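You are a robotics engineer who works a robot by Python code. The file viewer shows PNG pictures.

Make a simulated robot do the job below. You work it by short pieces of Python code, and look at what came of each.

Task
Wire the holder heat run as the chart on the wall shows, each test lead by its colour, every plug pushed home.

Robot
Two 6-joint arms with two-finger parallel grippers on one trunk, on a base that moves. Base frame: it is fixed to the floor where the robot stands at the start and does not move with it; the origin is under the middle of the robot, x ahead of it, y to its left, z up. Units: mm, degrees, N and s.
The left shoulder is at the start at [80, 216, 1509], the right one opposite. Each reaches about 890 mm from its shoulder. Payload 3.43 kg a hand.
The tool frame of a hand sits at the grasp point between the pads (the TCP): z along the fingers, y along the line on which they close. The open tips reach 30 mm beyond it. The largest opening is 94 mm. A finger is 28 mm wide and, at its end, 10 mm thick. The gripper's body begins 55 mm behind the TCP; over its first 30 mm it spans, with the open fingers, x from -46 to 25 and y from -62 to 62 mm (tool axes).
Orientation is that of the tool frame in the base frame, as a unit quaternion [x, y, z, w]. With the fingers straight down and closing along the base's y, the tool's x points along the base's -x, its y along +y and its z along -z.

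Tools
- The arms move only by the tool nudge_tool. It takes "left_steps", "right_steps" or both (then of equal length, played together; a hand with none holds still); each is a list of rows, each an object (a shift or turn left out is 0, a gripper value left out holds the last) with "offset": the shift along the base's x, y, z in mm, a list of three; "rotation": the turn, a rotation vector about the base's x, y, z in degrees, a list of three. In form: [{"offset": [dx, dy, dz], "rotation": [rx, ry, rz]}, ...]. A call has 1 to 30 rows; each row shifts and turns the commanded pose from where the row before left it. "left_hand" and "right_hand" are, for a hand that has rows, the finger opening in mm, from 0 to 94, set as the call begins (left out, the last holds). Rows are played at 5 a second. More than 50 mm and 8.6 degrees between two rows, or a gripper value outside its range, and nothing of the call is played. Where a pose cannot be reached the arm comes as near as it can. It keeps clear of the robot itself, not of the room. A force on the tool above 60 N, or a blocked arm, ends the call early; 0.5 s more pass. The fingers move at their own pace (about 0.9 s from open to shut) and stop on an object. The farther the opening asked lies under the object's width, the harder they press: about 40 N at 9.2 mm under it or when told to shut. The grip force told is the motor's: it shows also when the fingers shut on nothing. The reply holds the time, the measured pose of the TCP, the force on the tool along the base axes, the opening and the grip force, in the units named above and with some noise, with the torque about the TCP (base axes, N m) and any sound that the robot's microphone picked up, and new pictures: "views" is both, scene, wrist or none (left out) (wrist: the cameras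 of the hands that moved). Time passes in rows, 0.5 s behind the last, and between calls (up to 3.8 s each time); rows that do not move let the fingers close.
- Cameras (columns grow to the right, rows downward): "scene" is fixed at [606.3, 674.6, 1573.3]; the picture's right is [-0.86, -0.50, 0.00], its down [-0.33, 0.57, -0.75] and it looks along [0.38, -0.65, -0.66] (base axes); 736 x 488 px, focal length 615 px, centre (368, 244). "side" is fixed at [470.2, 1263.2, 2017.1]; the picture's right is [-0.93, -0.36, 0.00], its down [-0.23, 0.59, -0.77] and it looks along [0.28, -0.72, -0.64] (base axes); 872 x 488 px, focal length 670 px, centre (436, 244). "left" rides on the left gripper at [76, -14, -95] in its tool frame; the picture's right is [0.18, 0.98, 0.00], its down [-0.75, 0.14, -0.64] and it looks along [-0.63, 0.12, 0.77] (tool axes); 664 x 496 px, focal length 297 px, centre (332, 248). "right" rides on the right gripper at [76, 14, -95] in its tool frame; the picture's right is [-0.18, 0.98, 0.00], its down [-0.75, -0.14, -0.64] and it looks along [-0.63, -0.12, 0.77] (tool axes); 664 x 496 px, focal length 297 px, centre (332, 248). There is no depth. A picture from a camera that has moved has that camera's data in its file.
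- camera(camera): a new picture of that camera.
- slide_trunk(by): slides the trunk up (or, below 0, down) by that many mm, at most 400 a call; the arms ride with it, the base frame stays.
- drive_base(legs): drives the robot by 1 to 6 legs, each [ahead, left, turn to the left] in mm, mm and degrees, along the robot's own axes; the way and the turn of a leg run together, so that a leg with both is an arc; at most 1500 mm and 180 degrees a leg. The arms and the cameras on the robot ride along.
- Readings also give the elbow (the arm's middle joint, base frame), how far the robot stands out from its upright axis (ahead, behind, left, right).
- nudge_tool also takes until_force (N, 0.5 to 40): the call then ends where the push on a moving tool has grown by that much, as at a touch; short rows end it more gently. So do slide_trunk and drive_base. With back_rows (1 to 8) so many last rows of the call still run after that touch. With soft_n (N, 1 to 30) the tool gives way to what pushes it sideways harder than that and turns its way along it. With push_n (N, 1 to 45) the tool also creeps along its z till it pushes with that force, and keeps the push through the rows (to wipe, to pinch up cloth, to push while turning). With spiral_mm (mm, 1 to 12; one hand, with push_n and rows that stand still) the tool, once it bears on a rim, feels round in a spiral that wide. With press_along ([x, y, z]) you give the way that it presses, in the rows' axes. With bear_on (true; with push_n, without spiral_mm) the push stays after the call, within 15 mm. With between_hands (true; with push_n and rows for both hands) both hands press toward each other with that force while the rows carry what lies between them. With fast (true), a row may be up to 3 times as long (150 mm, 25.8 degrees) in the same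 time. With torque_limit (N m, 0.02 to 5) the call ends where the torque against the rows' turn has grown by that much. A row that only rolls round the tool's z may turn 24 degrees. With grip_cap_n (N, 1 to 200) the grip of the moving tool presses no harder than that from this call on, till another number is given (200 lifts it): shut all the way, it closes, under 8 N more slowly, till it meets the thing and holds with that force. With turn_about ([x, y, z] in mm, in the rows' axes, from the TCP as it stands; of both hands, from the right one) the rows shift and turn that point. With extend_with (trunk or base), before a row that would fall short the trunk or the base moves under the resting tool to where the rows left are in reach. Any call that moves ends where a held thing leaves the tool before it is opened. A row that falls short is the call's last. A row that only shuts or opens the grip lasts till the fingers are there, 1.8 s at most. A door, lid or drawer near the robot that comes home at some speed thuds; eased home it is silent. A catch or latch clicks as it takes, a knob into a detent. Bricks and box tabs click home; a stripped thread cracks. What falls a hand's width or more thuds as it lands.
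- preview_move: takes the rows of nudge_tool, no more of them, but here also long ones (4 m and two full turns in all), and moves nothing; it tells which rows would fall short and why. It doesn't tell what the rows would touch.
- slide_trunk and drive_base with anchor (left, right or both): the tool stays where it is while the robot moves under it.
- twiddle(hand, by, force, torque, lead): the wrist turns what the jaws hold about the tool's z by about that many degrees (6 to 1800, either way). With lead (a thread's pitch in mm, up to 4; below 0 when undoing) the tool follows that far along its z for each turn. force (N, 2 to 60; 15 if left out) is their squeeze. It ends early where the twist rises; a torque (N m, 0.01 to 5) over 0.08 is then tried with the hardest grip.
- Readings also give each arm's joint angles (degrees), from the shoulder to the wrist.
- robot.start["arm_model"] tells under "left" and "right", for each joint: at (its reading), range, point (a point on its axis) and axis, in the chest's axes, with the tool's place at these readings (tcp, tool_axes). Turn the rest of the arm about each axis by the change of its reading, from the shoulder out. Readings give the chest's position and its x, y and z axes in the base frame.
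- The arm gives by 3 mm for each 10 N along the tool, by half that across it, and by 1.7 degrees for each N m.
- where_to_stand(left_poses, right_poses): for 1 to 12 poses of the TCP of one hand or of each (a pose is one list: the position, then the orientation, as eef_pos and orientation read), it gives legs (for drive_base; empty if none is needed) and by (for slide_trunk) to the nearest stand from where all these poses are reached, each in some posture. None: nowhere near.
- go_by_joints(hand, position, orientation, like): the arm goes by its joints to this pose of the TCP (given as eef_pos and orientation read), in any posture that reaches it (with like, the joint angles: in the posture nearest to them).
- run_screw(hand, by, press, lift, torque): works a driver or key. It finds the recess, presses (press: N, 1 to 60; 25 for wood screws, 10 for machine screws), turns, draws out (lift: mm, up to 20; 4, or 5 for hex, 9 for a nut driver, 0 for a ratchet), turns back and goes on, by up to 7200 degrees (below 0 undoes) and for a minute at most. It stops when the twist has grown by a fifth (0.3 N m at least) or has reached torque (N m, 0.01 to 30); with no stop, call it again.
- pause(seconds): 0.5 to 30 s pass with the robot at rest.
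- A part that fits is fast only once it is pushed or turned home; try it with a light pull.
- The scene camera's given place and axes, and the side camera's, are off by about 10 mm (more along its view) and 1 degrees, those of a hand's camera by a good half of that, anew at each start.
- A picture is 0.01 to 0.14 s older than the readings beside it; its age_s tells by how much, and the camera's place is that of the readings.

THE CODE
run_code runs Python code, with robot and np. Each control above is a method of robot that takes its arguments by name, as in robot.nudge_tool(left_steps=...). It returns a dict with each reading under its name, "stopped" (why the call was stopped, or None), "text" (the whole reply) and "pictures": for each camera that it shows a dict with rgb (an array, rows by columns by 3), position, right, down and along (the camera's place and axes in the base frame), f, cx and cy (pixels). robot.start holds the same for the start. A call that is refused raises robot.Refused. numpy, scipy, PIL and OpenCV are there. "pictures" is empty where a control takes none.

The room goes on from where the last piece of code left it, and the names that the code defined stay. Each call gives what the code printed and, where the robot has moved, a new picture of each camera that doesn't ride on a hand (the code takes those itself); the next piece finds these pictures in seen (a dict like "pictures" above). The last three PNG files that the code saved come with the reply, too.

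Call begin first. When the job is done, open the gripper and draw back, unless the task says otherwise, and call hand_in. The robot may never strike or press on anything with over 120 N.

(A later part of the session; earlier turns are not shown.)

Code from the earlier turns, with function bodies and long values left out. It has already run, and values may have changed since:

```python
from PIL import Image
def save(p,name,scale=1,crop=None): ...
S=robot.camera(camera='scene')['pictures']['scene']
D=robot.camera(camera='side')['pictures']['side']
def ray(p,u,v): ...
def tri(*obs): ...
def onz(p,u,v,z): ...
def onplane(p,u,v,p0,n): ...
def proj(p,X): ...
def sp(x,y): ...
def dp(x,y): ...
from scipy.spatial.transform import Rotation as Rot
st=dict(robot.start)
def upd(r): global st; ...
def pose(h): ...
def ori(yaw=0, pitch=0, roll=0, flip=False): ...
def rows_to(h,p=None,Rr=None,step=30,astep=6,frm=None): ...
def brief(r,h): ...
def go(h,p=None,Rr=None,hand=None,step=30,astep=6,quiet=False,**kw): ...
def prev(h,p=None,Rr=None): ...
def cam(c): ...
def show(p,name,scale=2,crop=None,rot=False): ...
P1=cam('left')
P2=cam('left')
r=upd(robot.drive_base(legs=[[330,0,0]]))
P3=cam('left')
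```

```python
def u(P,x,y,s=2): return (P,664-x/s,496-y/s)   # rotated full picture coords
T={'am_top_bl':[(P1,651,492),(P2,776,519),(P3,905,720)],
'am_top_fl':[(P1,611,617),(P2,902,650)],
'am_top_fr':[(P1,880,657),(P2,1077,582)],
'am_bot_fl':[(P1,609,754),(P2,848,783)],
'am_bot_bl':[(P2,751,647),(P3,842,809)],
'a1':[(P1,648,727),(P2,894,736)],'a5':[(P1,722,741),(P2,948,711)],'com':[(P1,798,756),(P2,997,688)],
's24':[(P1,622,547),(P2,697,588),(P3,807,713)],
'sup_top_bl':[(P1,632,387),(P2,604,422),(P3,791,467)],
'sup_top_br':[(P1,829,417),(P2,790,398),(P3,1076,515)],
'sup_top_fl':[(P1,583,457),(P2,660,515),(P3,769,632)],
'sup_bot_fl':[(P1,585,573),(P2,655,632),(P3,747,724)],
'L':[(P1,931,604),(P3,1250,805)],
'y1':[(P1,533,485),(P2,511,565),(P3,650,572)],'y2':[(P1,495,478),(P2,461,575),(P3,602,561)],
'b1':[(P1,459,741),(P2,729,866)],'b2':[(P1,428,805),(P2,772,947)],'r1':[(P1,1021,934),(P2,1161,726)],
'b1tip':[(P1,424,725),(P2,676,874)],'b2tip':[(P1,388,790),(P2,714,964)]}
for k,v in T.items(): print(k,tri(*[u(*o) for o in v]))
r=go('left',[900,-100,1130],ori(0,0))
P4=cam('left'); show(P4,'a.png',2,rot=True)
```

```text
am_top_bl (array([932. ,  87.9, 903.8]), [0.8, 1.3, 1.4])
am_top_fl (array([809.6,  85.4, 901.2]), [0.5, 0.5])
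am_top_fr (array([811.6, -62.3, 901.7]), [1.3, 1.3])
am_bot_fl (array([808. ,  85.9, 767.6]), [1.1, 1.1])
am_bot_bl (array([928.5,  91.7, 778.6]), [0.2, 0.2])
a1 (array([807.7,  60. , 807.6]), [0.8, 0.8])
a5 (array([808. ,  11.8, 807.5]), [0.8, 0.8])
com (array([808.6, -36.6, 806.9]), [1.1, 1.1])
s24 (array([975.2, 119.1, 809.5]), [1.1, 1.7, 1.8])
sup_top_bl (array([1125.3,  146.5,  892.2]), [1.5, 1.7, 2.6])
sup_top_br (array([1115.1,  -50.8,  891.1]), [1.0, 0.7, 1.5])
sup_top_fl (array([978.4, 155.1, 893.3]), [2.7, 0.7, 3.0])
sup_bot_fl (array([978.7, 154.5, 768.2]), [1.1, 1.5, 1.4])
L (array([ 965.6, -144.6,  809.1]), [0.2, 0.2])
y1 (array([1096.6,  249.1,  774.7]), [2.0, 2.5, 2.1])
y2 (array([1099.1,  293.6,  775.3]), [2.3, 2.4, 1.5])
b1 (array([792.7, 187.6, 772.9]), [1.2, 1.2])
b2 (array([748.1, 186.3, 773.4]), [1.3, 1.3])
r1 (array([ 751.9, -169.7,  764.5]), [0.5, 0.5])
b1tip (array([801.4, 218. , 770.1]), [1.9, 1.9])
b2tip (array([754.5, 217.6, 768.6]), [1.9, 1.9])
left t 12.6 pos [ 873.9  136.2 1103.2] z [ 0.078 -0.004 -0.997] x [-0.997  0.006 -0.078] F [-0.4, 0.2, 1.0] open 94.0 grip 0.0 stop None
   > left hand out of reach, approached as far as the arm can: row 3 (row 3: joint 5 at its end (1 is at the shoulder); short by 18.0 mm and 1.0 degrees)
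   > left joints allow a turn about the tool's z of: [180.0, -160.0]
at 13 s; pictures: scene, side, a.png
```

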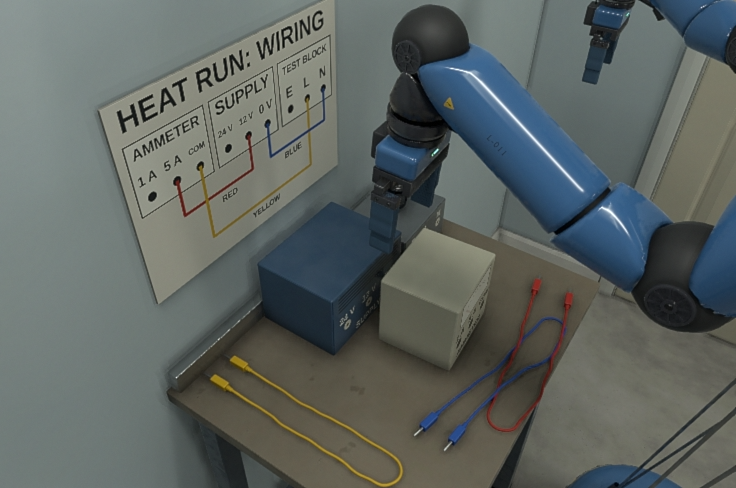

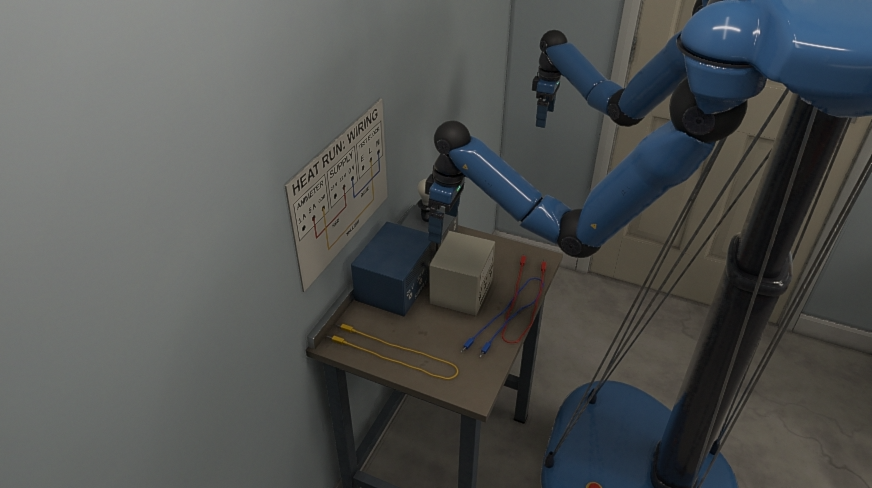

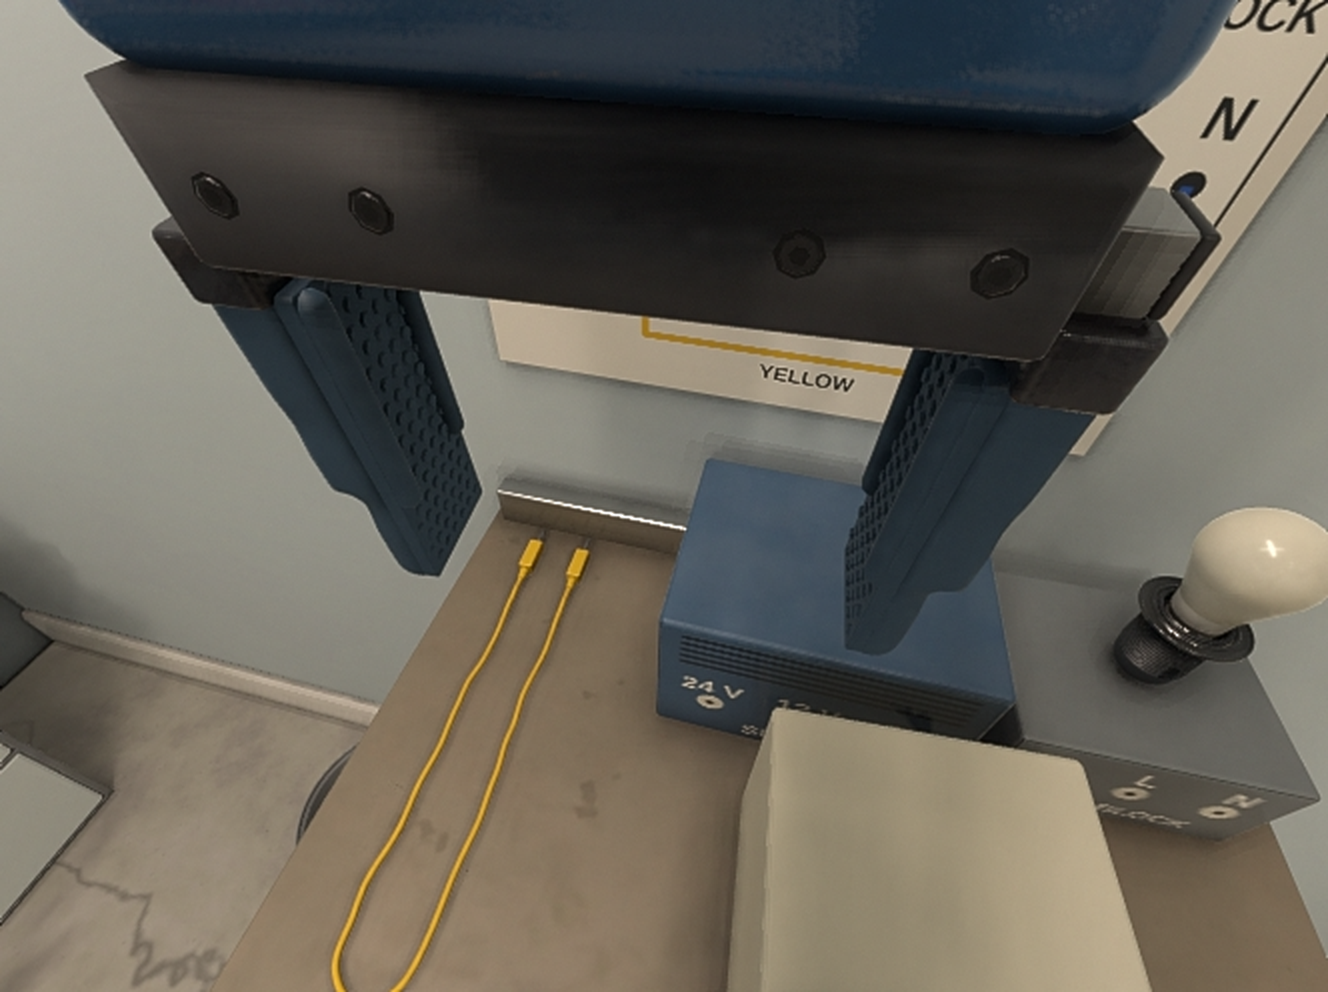

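```python
import cv2
def topdown(P,name=None,z=768,xr=(630,1170),yr=(-290,400),s=2,grid=True):
    xs=np.arange(xr[1],xr[0],-1/s);ys=np.arange(yr[1],yr[0],-1/s)
    X,Y=np.meshgrid(xs,ys,indexing='ij')
    Q=np.stack([X,Y,np.full_like(X,z)],-1)-P['position']
    Z=Q@P['along']
    U=P['cx']+P['f']*(Q@P['right'])/Z-0.5;V=P['cy']+P['f']*(Q@P['down'])/Z-0.5
    U[Z<=0]=-10
    im=cv2.remap(P['rgb'],U.astype('f4'),V.astype('f4'),cv2.INTER_CUBIC)
    if grid:
        g=50 if s<4 else 20
        ov=im.copy()
        for x in range(int(np.ceil(xr[0]/g)*g),int(xr[1]),g):
            r_=int((xr[1]-x)*s);cv2.line(ov,(0,r_),(im.shape[1],r_),(0,255,0),1)
        for y in range(int(np.ceil(yr[0]/g)*g),int(yr[1]),g):
            c=int((yr[1]-y)*s);cv2.line(ov,(c,0),(c,im.shape[0]),(0,255,0),1)
        im=cv2.addWeighted(im,.75,ov,.25,0)
        for x in range(int(np.ceil(xr[0]/g)*g),int(xr[1]),g):
            cv2.putText(im,str(x),(2,int((xr[1]-x)*s)-2),0,.45,(255,255,255),1)
        for y in range(int(np.ceil(yr[0]/g)*g),int(yr[1]),g):
            cv2.putText(im,str(y),(int((yr[1]-y)*s)+2,12),0,.45,(255,255,255),1)
    if name: Image.fromarray(im).save(name)
    return im
prev('left',[740,60,1000],ori(0,0))
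r=go('left',[760,100,1030],ori(0,3))
P5=cam('left'); show(P5,'a.png',2,rot=True)
topdown(P2,'b.png');topdown(P5,'c.png')
print(st['left_joint angles'],st['left_elbow'])
```

```text
every row is in reach
left t 14.2 pos [ 758.    99.4 1032. ] z [ 0.058  0.006 -0.998] x [-0.998 -0.004 -0.058] F [-1.0, 0.6, 0.1] open 94.0 grip 0.0 stop None
   > left joints allow a turn about the tool's z of: [190.0, -150.0]
[-18.7, 2.8, 0.0, 110.0, -1.5, -109.8, 18.4] [455.8, 198.7, 1147.3]
at 14 s; pictures: scene, side, a.png, b.png, c.png
```

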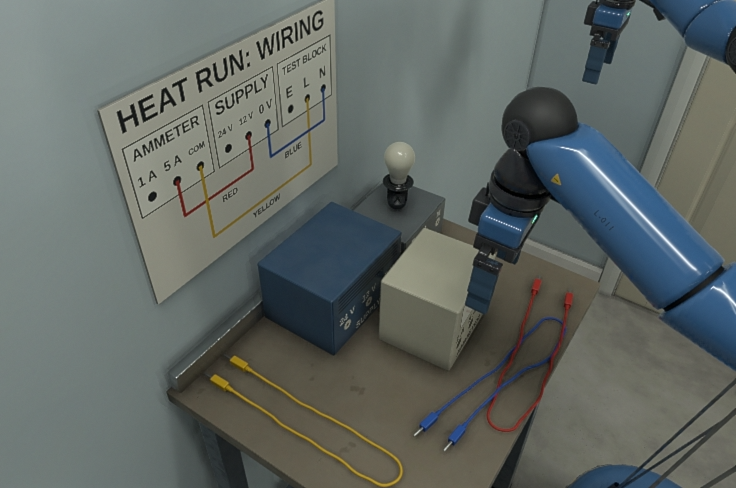

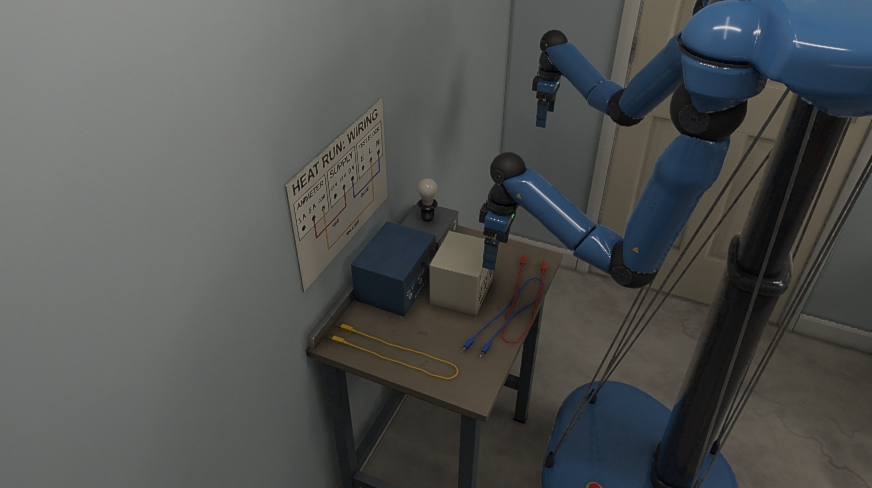

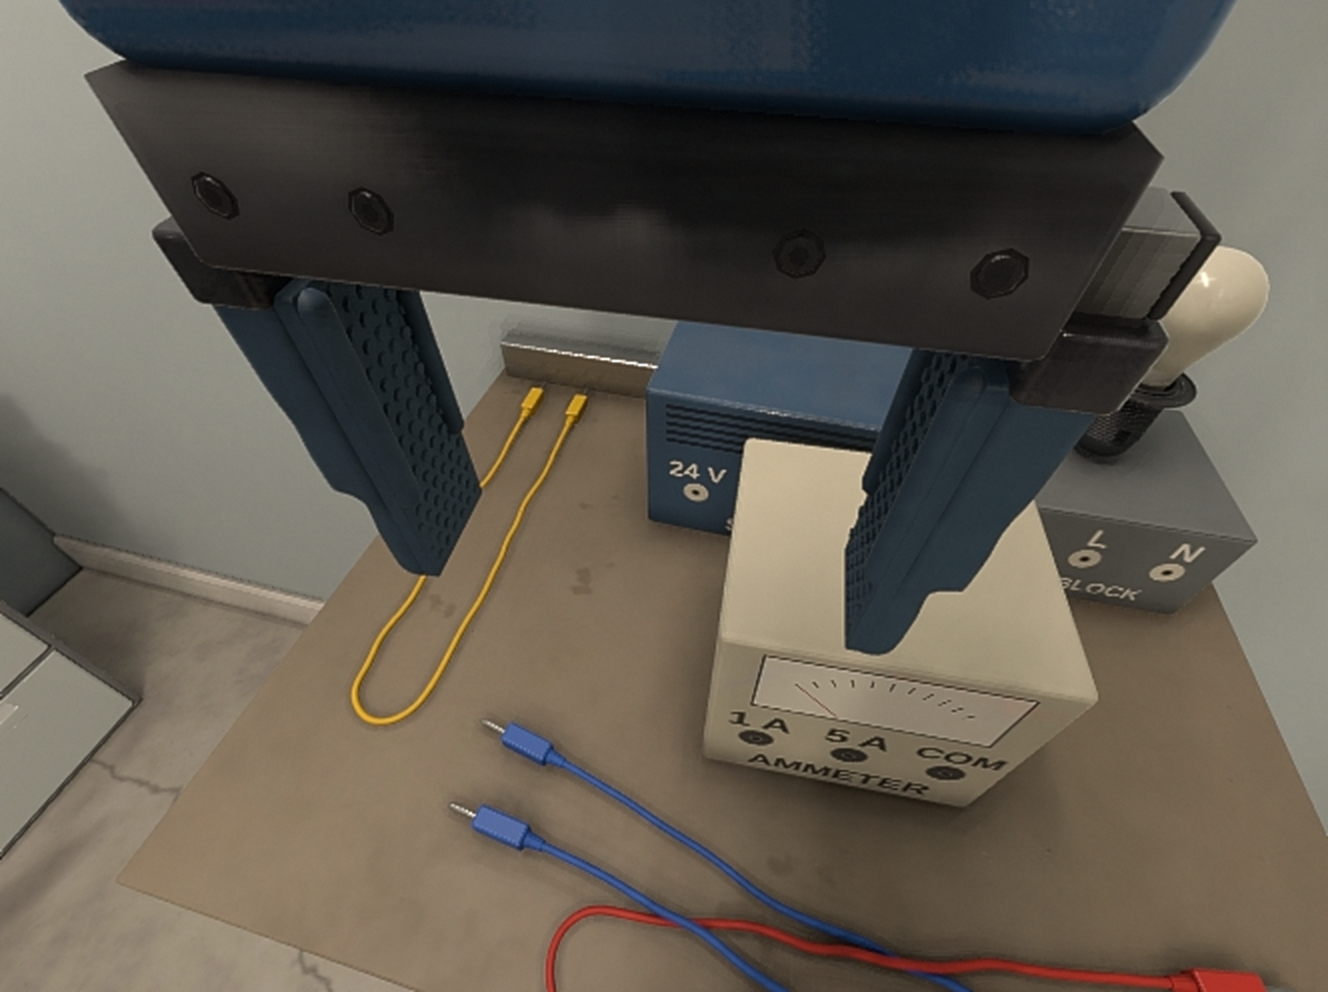

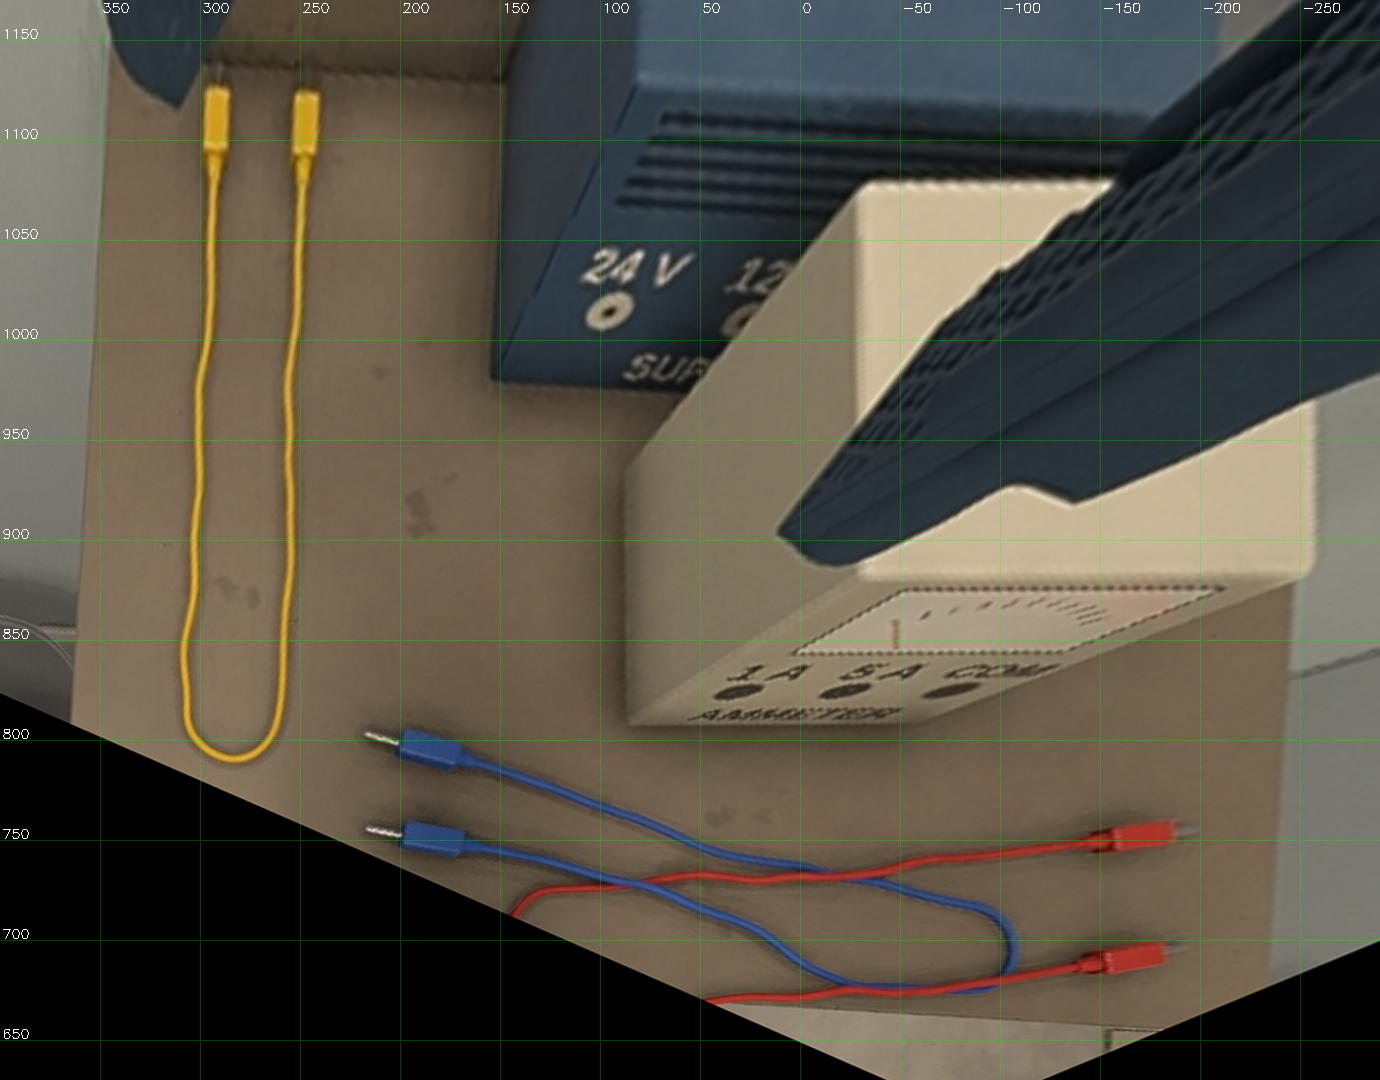

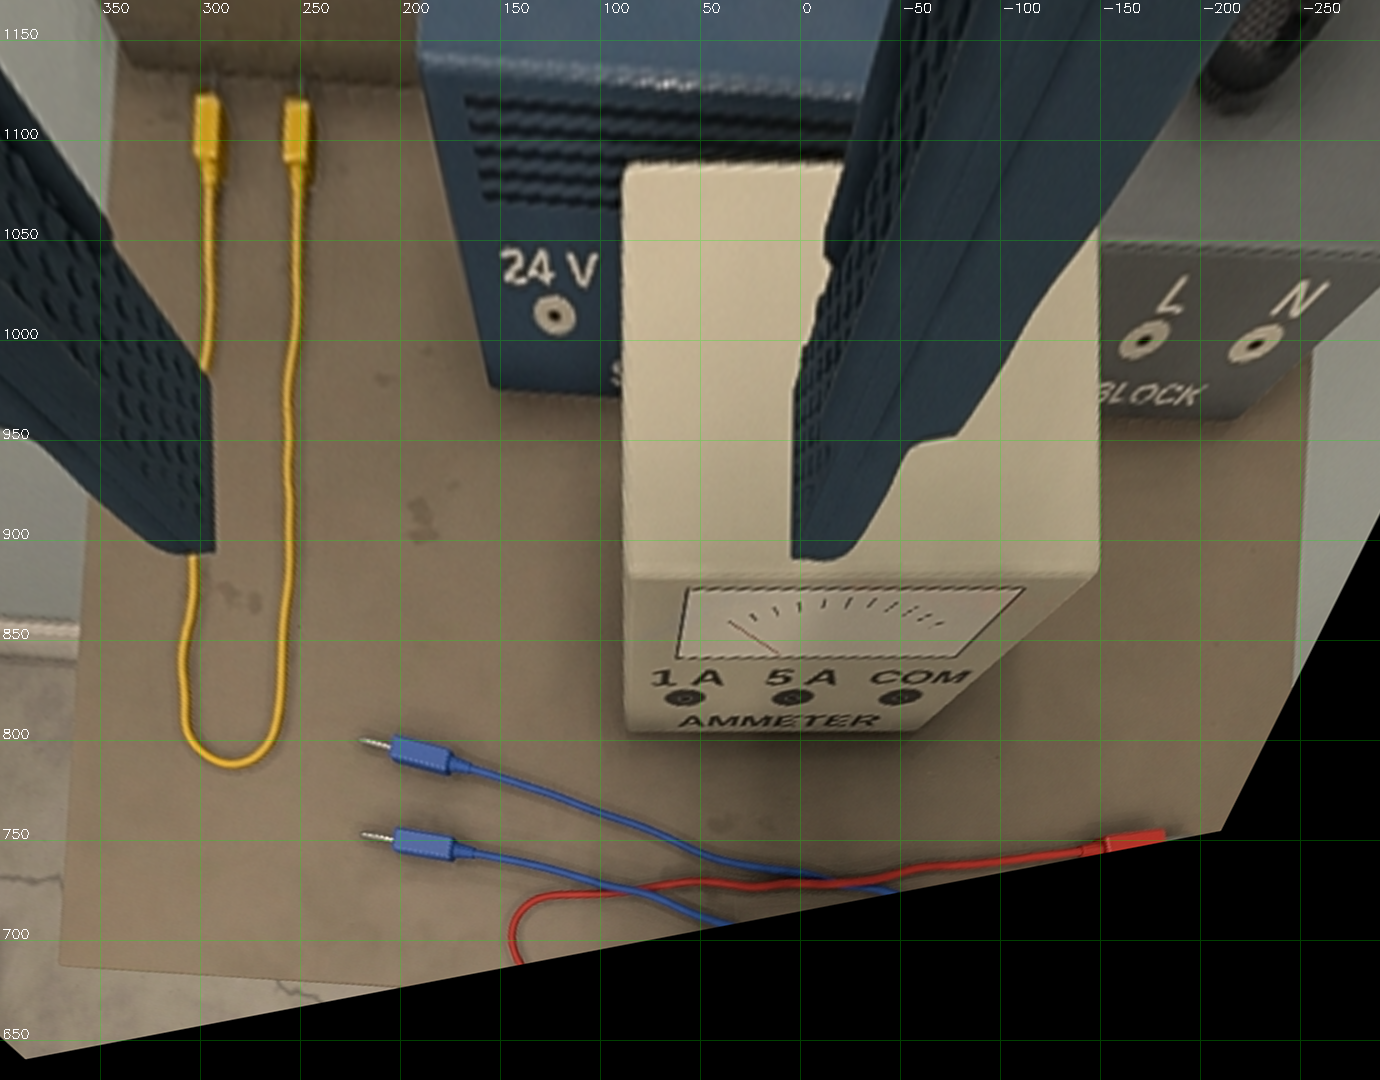

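```python
print(onz(S,600,280,0),onz(S,735,330,0),onz(D,700,300,0),onz(D,850,345,0))
print(st['right_eef_pos'],st['stands out'])
def fk_setup(h):
    m=robot.start['arm_model'][h]
    return m
def fk(h,q):
    m=robot.start['arm_model'][h]
    Rt=np.eye(3);t=np.zeros(3);pts=[]
    for i in range(7):
        a=np.array(m['axis'][i],float);p=np.array(m['point'][i],float)
        pts.append(Rt@p+t)
        if np.linalg.norm(a)<.5: continue
        Ri=Rot.from_rotvec(a/np.linalg.norm(a)*np.radians(q[i]-m['at'][i])).as_matrix()
        t=Rt@(p-Ri@p)+t;Rt=Rt@Ri
    A=np.array(m['tool_axes']).T
    return Rt@np.array(m['tcp'])+t,Rt@A,pts
from scipy.optimize import least_squares
def ik(h,p,Rr,chest,q0=None):
    m=robot.start['arm_model'][h]
    idx=[0,1,3,4,5,6]
    q0=np.array(q0 if q0 is not None else st[h+'_joint angles'],float)
    def f(x):
        q=q0.copy();q[idx]=x
        P,A,_=fk(h,q)
        return np.r_[P+chest-np.array(p),200*Rot.from_matrix(A@Rr.as_matrix().T).as_rotvec()]
    lo=np.array(m['range'])[idx,0];hi=np.array(m['range'])[idx,1]
    s=least_squares(f,np.clip(q0[idx],lo+1,hi-1),bounds=(lo,hi))
    q=q0.copy();q[idx]=s.x
    return q.round(0),round(float(np.linalg.norm(s.fun)),1),(fk(h,q)[2][3]+chest).round(0)
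tasks={'b1':([790,178,792],ori(75,25)),'b2':([748,178,792],ori(82,25)),'r1':([752,-160,792],ori(-83,25)),'r2':([692,-158,792],ori(-81,25)),
'N':([935,-190,828],ori(-3,25)),'12':([945,54,828],ori(-3,25,15)),'5A':([735,20,828],ori(0,25)),'y':([1088,294,792],ori(-2,25)),'5Aup':([735,20,960],ori(0,25)),'b1up':([790,178,950],ori(75,25))}
for ch in ([325,-100,1400],[325,-100,1300],[325,-100,1230]):
    print(ch)
    for k,(p,Rr) in tasks.items(): print('  ',k,ik('left',p,Rr,np.array(ch)))
```

```text
[  678.9 -1116.6     0. ] [  228.7 -1106.     -0. ] [  166.5 -1082.4     0. ] [ -413.7 -1032.2    -0. ]
[801.7, -541.4, 1048.6] [532.0, 352.0, 305.0, 602.0]
[325, -100, 1400]
   b1 (array([ -3.,   2.,   0.,  84., -25., -81.,  81.]), 0.0, array([ 454.,  113., 1039.]))
   b2 (array([ -4.,  -3.,   0.,  89., -25., -85.,  88.]), 0.0, array([ 422.,  114., 1036.]))
   r1 (array([-29.,   6.,   0.,  79.,  21., -71., -58.]), 0.0, array([ 469.,   80., 1043.]))
   r2 (array([-34.,  -3.,   0.,  89.,  19., -69., -51.]), 0.0, array([ 419.,  106., 1036.]))
   N (array([-34.,  34.,   0.,  42., -15., -56.,  37.]), 0.0, array([ 600.,  -17., 1122.]))
   12 (array([-13.,  18.,   0.,  67., -20., -64.,  12.]), 0.0, array([ 550.,   82., 1068.]))
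   5A (array([-21., -15.,   0., 107., -10., -69.,  23.]), 0.0, array([ 352.,  136., 1040.]))
   y (array([ 16.,  48.,   0.,  12.,  12., -31., -26.]), 62.3, array([ 688.,  199., 1187.]))
   5Aup (array([-21., -12.,   0., 128.,  -9., -93.,  19.]), 0.0, array([ 368.,  130., 1038.]))
   b1up (array([  -3.,    3.,    0.,  111.,  -26., -107.,   69.]), 0.0, array([ 463.,  112., 1041.]))
[325, -100, 1300]
   b1 (array([ -3.,   1.,   0., 102., -25., -98.,  74.]), 0.0, array([451., 113., 939.]))
   b2 (array([  -4.,   -3.,    0.,  108.,  -25., -101.,   80.]), 0.0, array([420., 115., 936.]))
   r1 (array([-29.,   5.,   0.,  98.,  20., -88., -52.]), 0.0, array([465.,  82., 942.]))
   r2 (array([-34.,  -3.,   0., 108.,  18., -86., -45.]), 0.0, array([417., 107., 936.]))
   N (array([-34.,  31.,   0.,  67., -13., -76.,  32.]), 0.0, array([ 584.,   -6., 1007.]))
   12 (array([-13.,  18.,   0.,  86., -18., -81.,   6.]), 0.0, array([547.,  83., 967.]))
   5A (array([-21., -14.,   0., 124.,  -9., -87.,  20.]), 0.0, array([359., 134., 939.]))
   y (array([ 17.,  56.,   0.,  12.,  11., -43., -25.]), 15.3, array([ 713.,  209., 1130.]))
   5Aup (array([ -21.,   -3.,    0.,  140.,  -10., -114.,   16.]), 0.0, array([423., 108., 936.]))
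   b1up (array([  -4.,    7.,    0.,  123.,  -29., -115.,   61.]), 24.2, array([483., 111., 944.]))
[325, -100, 1230]
   b1 (array([  -3.,    4.,    0.,  112.,  -26., -109.,   68.]), 0.0, array([467., 112., 871.]))
   b2 (array([  -4.,   -1.,    0.,  118.,  -27., -113.,   75.]), 0.0, array([437., 113., 867.]))
   r1 (array([-29.,   7.,   0., 108.,  20., -99., -48.]), 0.0, array([477.,  75., 876.]))
   r2 (array([-34.,  -1.,   0., 118.,  18., -99., -41.]), 0.0, array([431.,  98., 867.]))
   N (array([-34.,  32.,   0.,  77., -13., -88.,  29.]), 0.0, array([590., -10., 943.]))
   12 (array([-13.,  20.,   0.,  95., -18., -92.,   2.]), 0.0, array([562.,  79., 903.]))
   5A (array([ -21.,   -9.,    0.,  133.,   -9., -100.,   18.]), 0.0, array([384., 124., 867.]))
   y (array([ 17.,  52.,   0.,  33.,   9., -62., -21.]), 0.0, array([ 701.,  206., 1039.]))
   5Aup (array([ -22.,   -0.,    0.,  147.,  -11., -115.,   14.]), 33.9, array([438., 102., 868.]))
   b1up (array([  -5.,    8.,    0.,  130.,  -34., -115.,   56.]), 57.0, array([494., 109., 877.]))
at 14 s; pictures: none, as the robot has not moved
```

```python
r=go('left',[760,130,1080],ori(0,20))
r=upd(robot.drive_base(legs=[[5,-70,0]])); print(r['robot x, y, heading'],r['stopped'])
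r=upd(robot.slide_trunk(by=-120)); brief(r,'left'); print(r['chest position'],r['right_eef_pos'])
CAL=[]
def snap(h='left'):
    r=upd(robot.pause(seconds=0.5))
    P=cam(h); P['tcp'],P['R']=pose(h); return P
P=snap(); CAL.append(P); show(P,'a.png',2,rot=True)
print(P['position'],P['tcp']+P['R'].apply([76,-14,-95]))
```

```text
left t 15.7 pos [ 761.1  130.1 1079.1] z [ 0.337 -0.003 -0.941] x [-0.941  0.004 -0.337] F [-0.1, 0.8, 0.3] open 94.0 grip 0.0 stop None
   > left joints allow a turn about the tool's z of: [180.0, -150.0]
[333.1, -71.4, -0.4] None
left t 19.4 pos [767.2  60.4 960.7] z [ 0.337 -0.005 -0.941] x [-0.941  0.003 -0.337] F [-0.5, 0.8, -0.1] open 94.0 grip 0.1 stop None
[329.5, -70.4, 1387.0] [807.1, -609.9, 929.8]
[ 662.    47.5 1022.8] [ 663.69013695   47.18748005 1024.27405921]
at 20 s; pictures: scene, side, a.png
```

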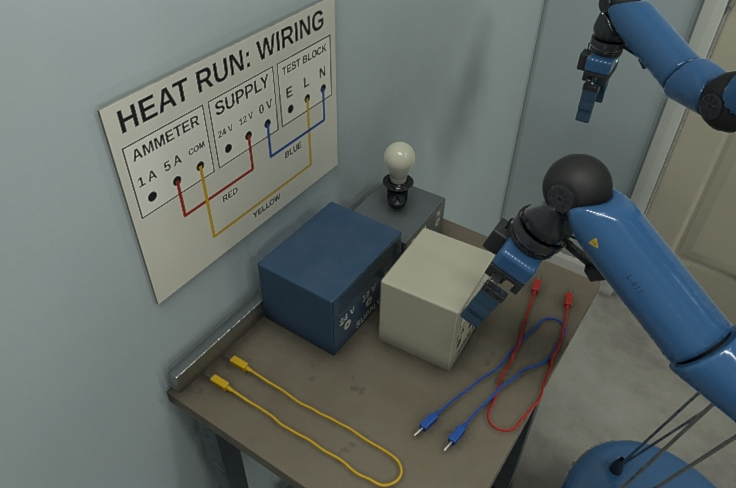

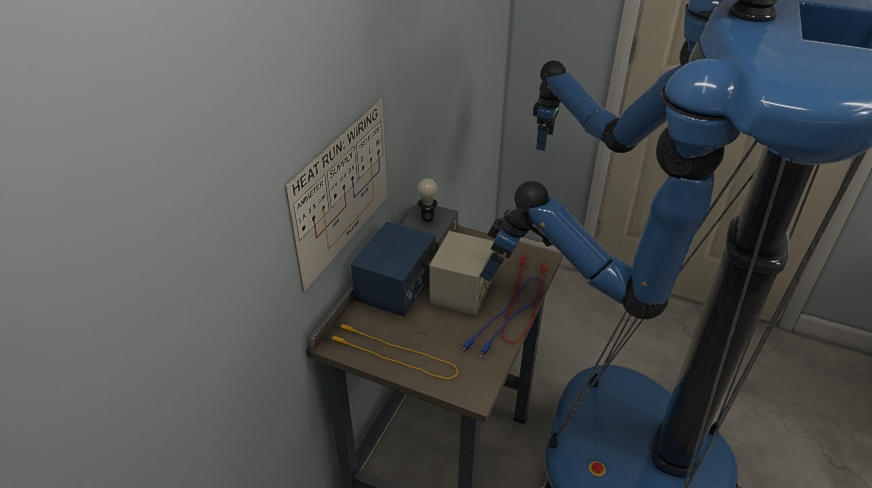

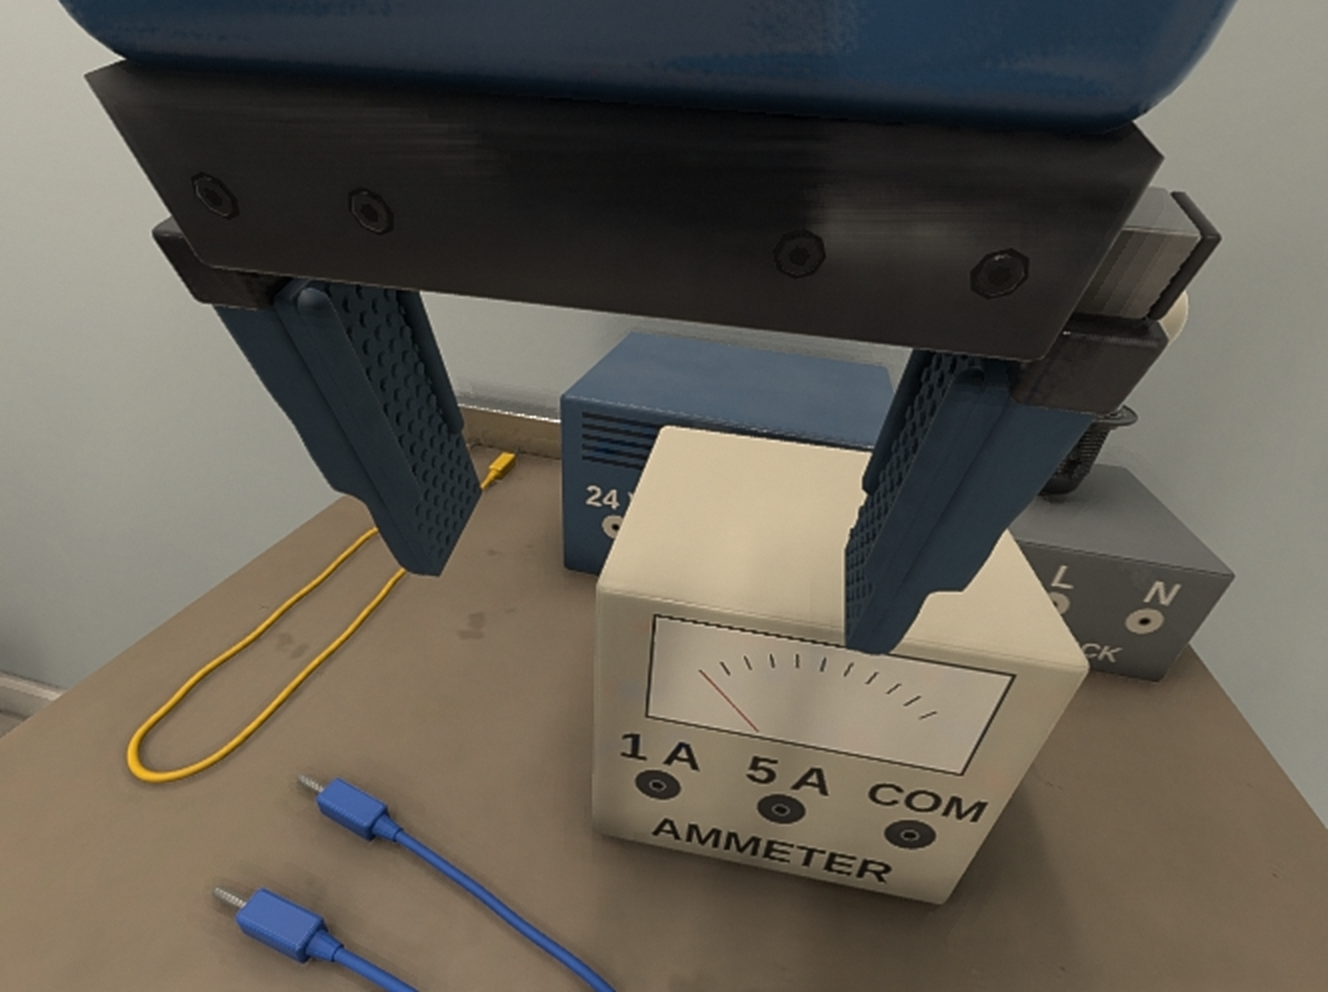

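```python
for i in range(4):
    P=snap(); 
    print(P['tcp'],P['R'].as_rotvec(degrees=True).round(2),P['position'],P['R'].inv().apply(P['position']-P['tcp']).round(2),P['R'].inv().apply(P['along']).round(4))
for i in range(3):
    P=cam('left');print(P['position'],P['along'])
```

```text
[767.2  60.6 960.2] [  0.33 160.42  -0.33] [ 661.9   47.6 1022.7] [ 78.22 -13.69 -94.12] [-0.6323  0.1177  0.7658]
[767.1  60.6 960.2] [  0.33 160.42  -0.33] [ 661.9   47.6 1022.7] [ 78.12 -13.69 -94.08] [-0.6324  0.1177  0.7657]
[767.1  60.6 960.2] [  0.33 160.42  -0.33] [ 661.9   47.6 1022.7] [ 78.12 -13.69 -94.08] [-0.6324  0.1176  0.7657]
[767.1  60.6 960.2] [  0.33 160.42  -0.33] [ 661.9   47.6 1022.7] [ 78.12 -13.69 -94.08] [-0.6324  0.1176  0.7657]
[ 661.9   47.6 1022.7] [ 0.853   0.112  -0.5098]
[ 661.9   47.6 1022.7] [ 0.853   0.112  -0.5098]
[ 661.9   47.6 1022.7] [ 0.853   0.112  -0.5098]
at 22 s; pictures: scene, side
```

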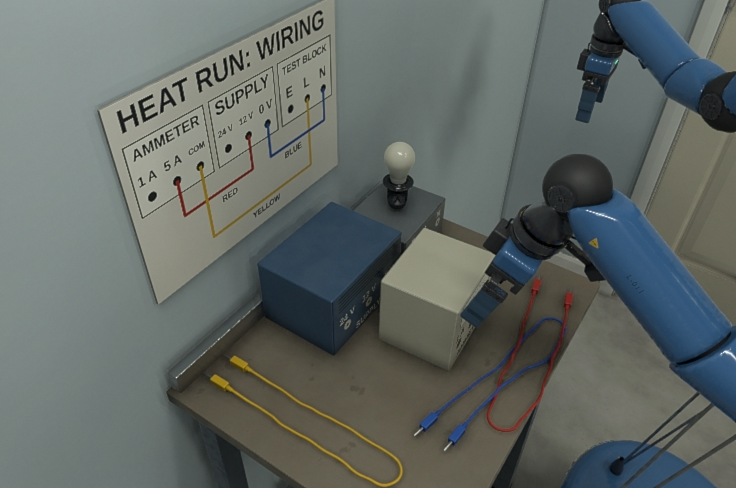

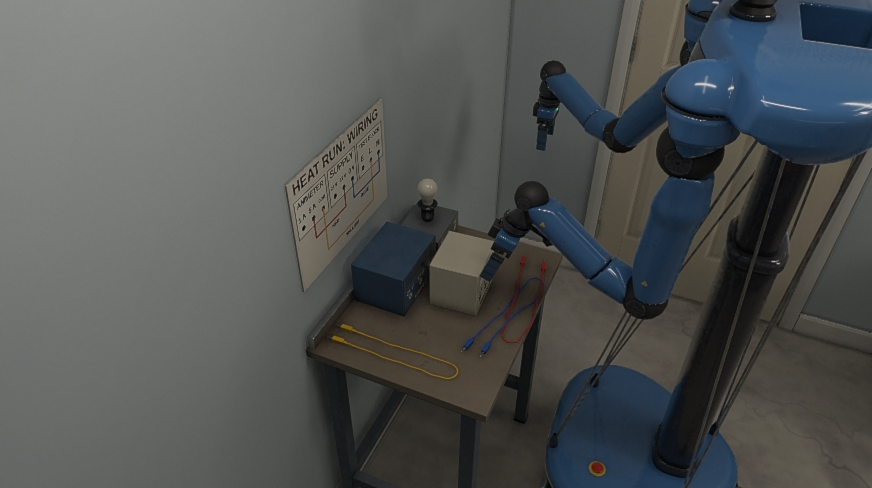

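```python
poses=[([730,20,900],ori(0,25)),([720,110,900],ori(-30,20)),([740,170,930],ori(-20,15,-15)),([720,-60,900],ori(25,20)),([740,-120,920],ori(15,20,15)),([800,-170,900],ori(0,25)),([860,-175,870],ori(-3,25)),([780,-170,920],ori(-25,20,0)),([730,-60,960],ori(-10,15,-15))]
for p,Rr in poses:
    r=go('left',p,Rr,quiet=True)
    if r['stopped']: break
    P=snap();CAL.append(P)
    print(P['tcp'],P['R'].inv().apply(P['position']-P['tcp']).round(2),(P['position']-P['tcp']-P['R'].apply([76,-14,-95])).round(1))
def sheet(Ps,name,cols=3,rot=True):
    ims=[np.rot90(P['rgb'],2) if rot else P['rgb'] for P in Ps]
    while len(ims)%cols: ims.append(np.zeros_like(ims[0]))
    Image.fromarray(np.vstack([np.hstack(ims[i:i+cols]) for i in range(0,len(ims),cols)])).save(name)
sheet(CAL[1:],'a.png')
```

```text
[730.7  21.4 898.2] [ 77.08 -15.25 -95.9 ] [-1.4 -1.2  0.4]
[719.4 108.3 902.6] [ 77.22 -15.05 -94.09] [-1.3 -0.5 -1.3]
[739.9 170.  930.2] [ 76.07 -13.57 -94.87] [ 0.1  0.4 -0.2]
[720.3 -60.8 899.4] [ 76.81 -14.26 -95.91] [-0.9 -0.7  0.6]
[ 739.3 -119.4  920.3] [ 75.32 -13.28 -93.64] [ 0.8  1.2 -0.8]
[ 800.8 -170.2  898.9] [ 75.82 -10.91 -94.05] [ 0.6  3.1 -0.8]
[ 861.1 -174.9  869.3] [ 77.13 -13.71 -92.97] [-0.2  0.3 -2.3]
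[ 775.9 -170.4  918.5] [ 76.72 -12.21 -95.84] [-0.1  2.   0.5]
[731.1 -61.5 962.4] [ 76.12 -13.26 -95.07] [-0.   0.7 -0.2]
at 39 s; pictures: scene, side, a.png
```

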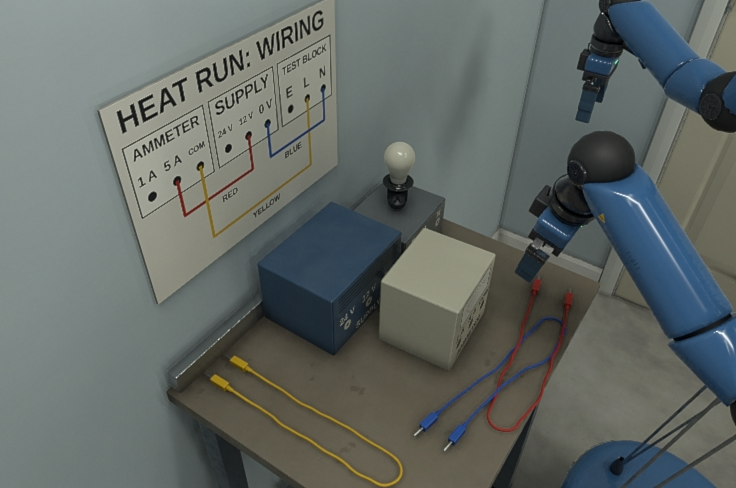

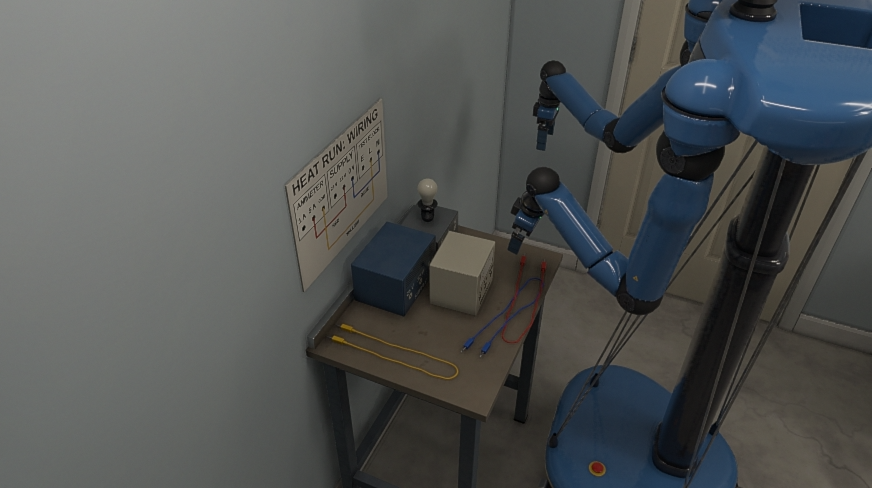

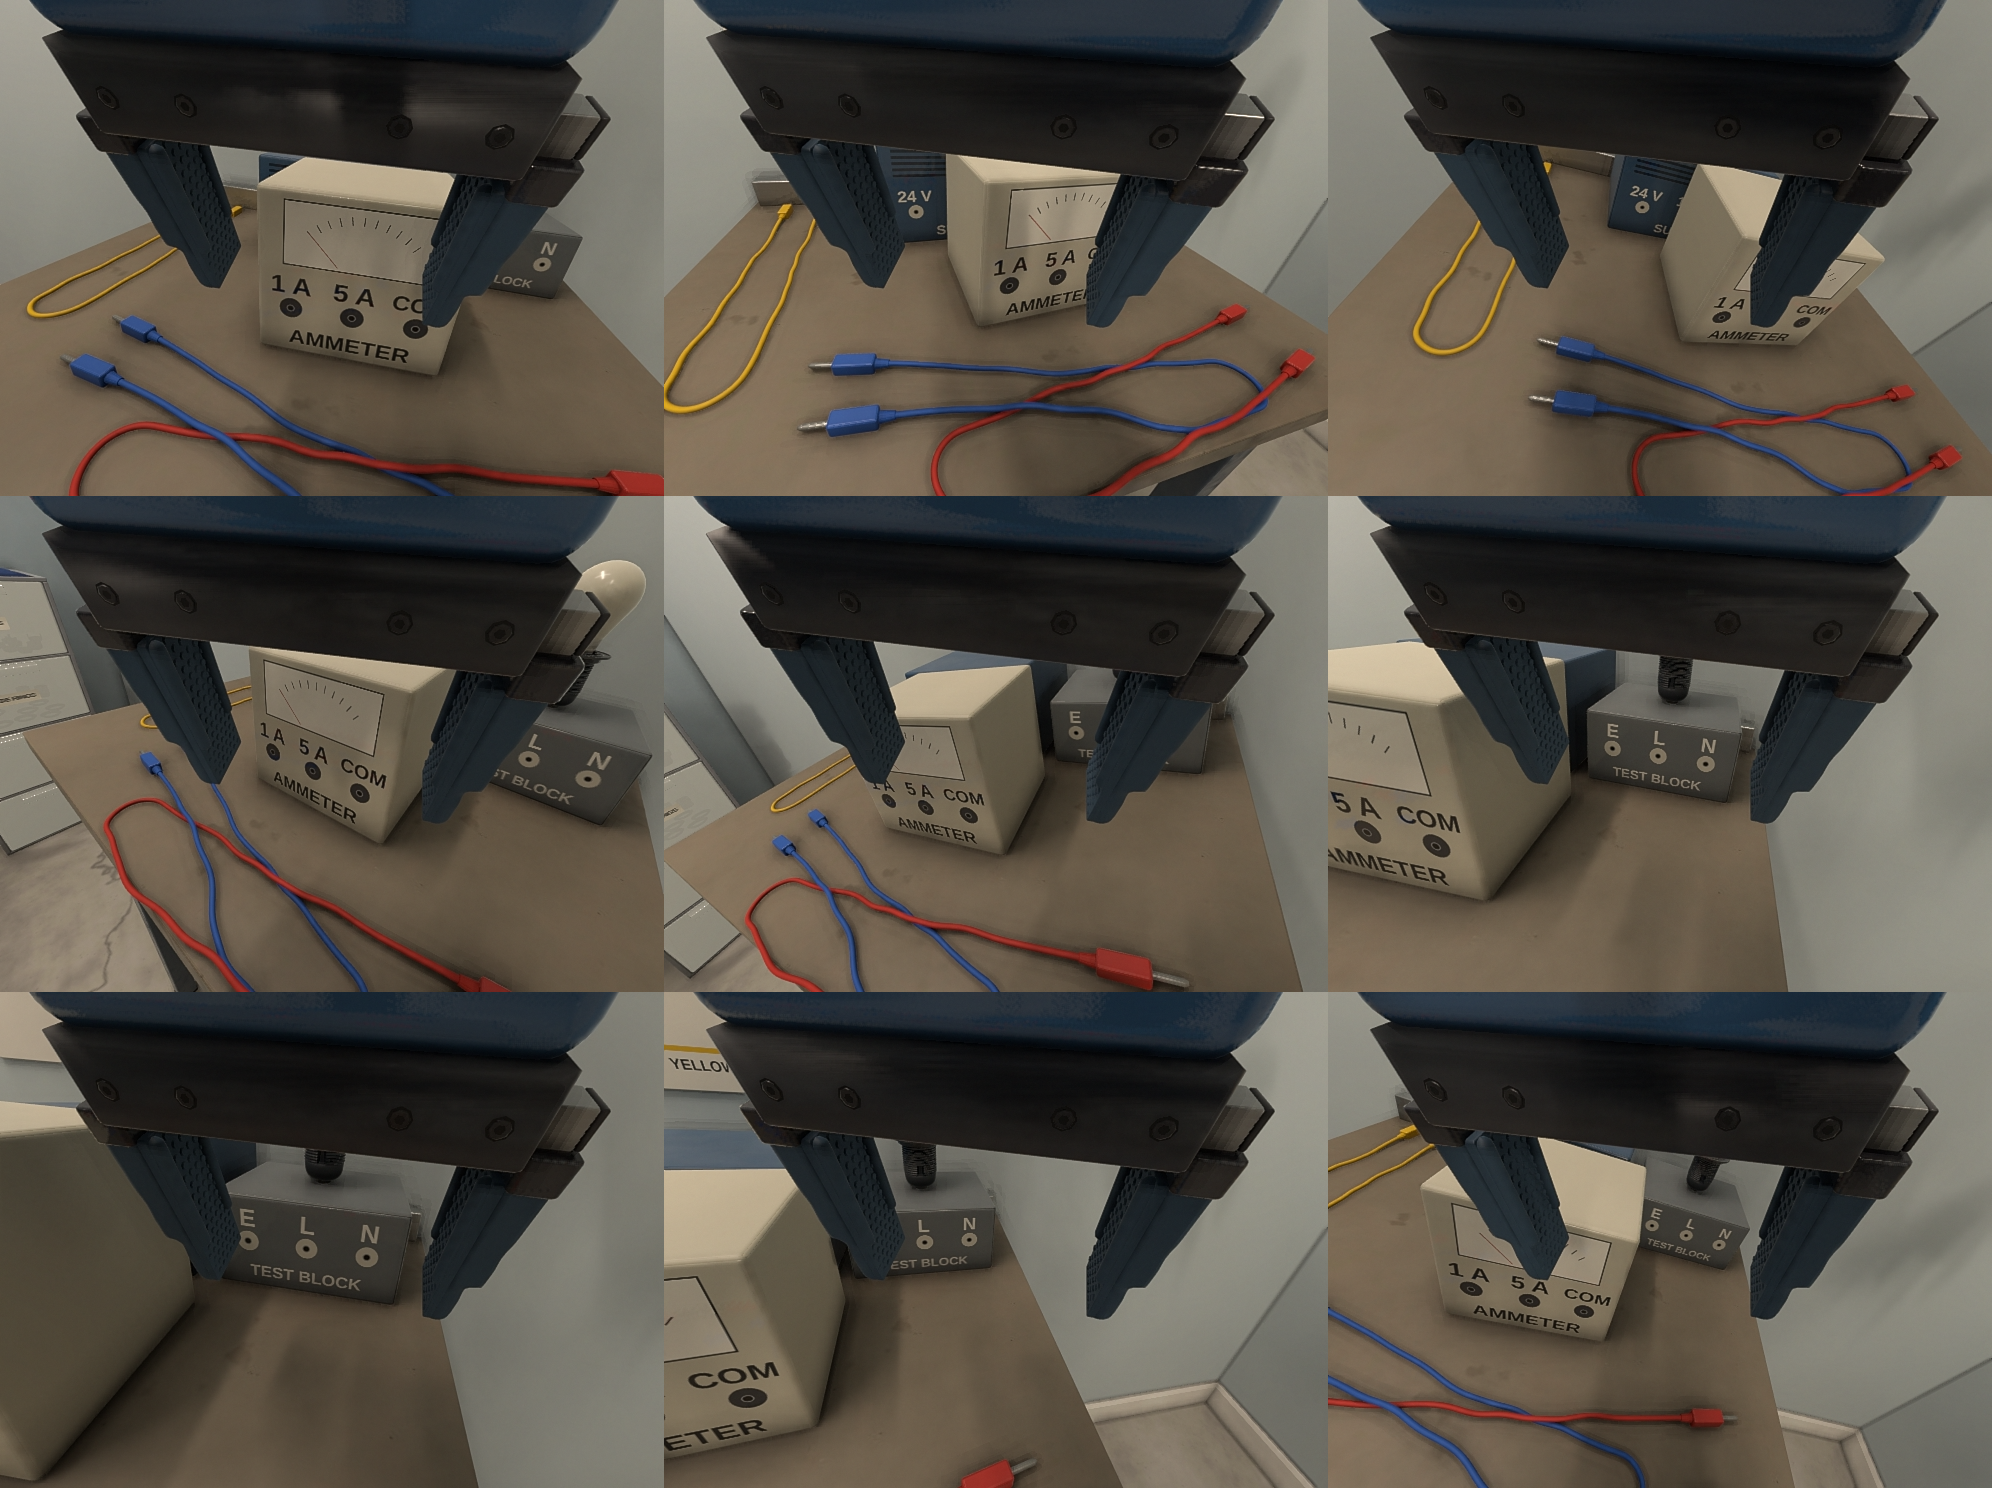

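```python
from scipy import ndimage as ndi
def patch(P,c,yaw,half=18,s=8):
    n=Rot.from_euler('z',yaw,degrees=True); ey=n.apply([0,-1,0]); ez=np.array([0,0,-1.])
    g=(np.arange(2*half*s)+.5)/s-half
    A,B=np.meshgrid(g,g)
    W=np.array(c)+A[...,None]*ey+B[...,None]*ez
    Q=W-P['position'];Z=Q@P['along']
    U=P['cx']+P['f']*(Q@P['right'])/Z-0.5;V=P['cy']+P['f']*(Q@P['down'])/Z-0.5
    return cv2.remap(P['rgb'],U.astype('f4'),V.astype('f4'),cv2.INTER_CUBIC),ey,ez
def ring(P,c,yaw,dark,half=18,s=8):
    im,ey,ez=patch(P,c,yaw,half,s)
    g=cv2.cvtColor(im,cv2.COLOR_RGB2GRAY)
    t,m=cv2.threshold(g,0,255,cv2.THRESH_OTSU)
    m=(m==0) if dark else (m>0)
    m=ndi.binary_fill_holes(m)
    m=ndi.binary_opening(m,structure=cv2.getStructuringElement(cv2.MORPH_ELLIPSE,(41,41)))
    lab,n=ndi.label(m);best=None
    for i in range(1,n+1):
        mm=(lab==i);a=mm.sum()/s/s
        cy,cx=ndi.center_of_mass(mm)
        rr=np.sqrt(a/np.pi)
        yy,xx=np.nonzero(mm);rmax=np.hypot(yy-cy,xx-cx).max()/s
        if 6.5<rr<10.5 and rmax<rr*1.13 and (best is None): best=(cx,cy,rr)
    if best is None: return None,im
    W=np.array(c)+((best[0]+.5)/s-half)*ey+((best[1]+.5)/s-half)*ez
    im=im.copy();cv2.circle(im,(int(best[0]),int(best[1])),int(best[2]*s),(0,255,0),1)
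    return (proj(P,W),best[2]),im
SK={'a1':([807.7,60,807.5],0,True),'a5':([808,11.8,807.5],0,True),'com':([808.6,-36.6,807],0,True),'s24':([975,119,809],-3,False),'E':([968,-97,809],-3,False),'L':([965.6,-144.6,809],-3,False),'N':([963,-192,809],-3,False)}
OBS=[];tiles=[]
for i,P in enumerate(CAL):
    row=[]
    for k,(c,yw,dk) in SK.items():
        o,im=ring(P,c,yw,dk)
        if o: OBS.append((i,k,o[0],o[1]))
        row.append(cv2.resize(im,(144,144)))
    tiles.append(np.hstack(row))
Image.fromarray(np.vstack(tiles)).save('a.png')
print([(i,k,round(rr,1)) for i,k,uv,rr in OBS])
```

```text
[(0, 'a1', np.float64(9.2)), (0, 'a5', np.float64(9.3)), (0, 'com', np.float64(9.2)), (0, 'N', np.float64(9.0)), (1, 'a1', np.float64(9.2)), (1, 'a5', np.float64(9.2)), (1, 'N', np.float64(9.0)), (2, 'a1', np.float64(9.0)), (2, 'a5', np.float64(9.0)), (2, 's24', np.float64(9.1)), (3, 'a1', np.float64(8.9)), (3, 'com', np.float64(9.0)), (3, 's24', np.float64(9.1)), (4, 'a1', np.float64(9.3)), (4, 'a5', np.float64(9.2)), (4, 'com', np.float64(9.3)), (4, 'L', np.float64(9.2)), (4, 'N', np.float64(9.1)), (5, 'a1', np.float64(9.1)), (5, 'a5', np.float64(9.1)), (5, 'com', np.float64(9.2)), (5, 'E', np.float64(9.2)), (6, 'a5', np.float64(9.2)), (6, 'com', np.float64(9.2)), (6, 'E', np.float64(9.2)), (6, 'L', np.float64(9.1)), (6, 'N', np.float64(9.1)), (7, 'E', np.float64(8.9)), (7, 'L', np.float64(9.1)), (7, 'N', np.float64(9.0)), (8, 'com', np.float64(9.0)), (8, 'L', np.float64(9.0)), (8, 'N', np.float64(8.9)), (9, 'a1', np.float64(8.9)), (9, 'a5', np.float64(8.9)), (9, 'com', np.float64(9.0)), (9, 'E', np.float64(9.1)), (9, 'L', np.float64(9.0)), (9, 'N', np.float64(9.0))]
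at 39 s; pictures: a.png
```

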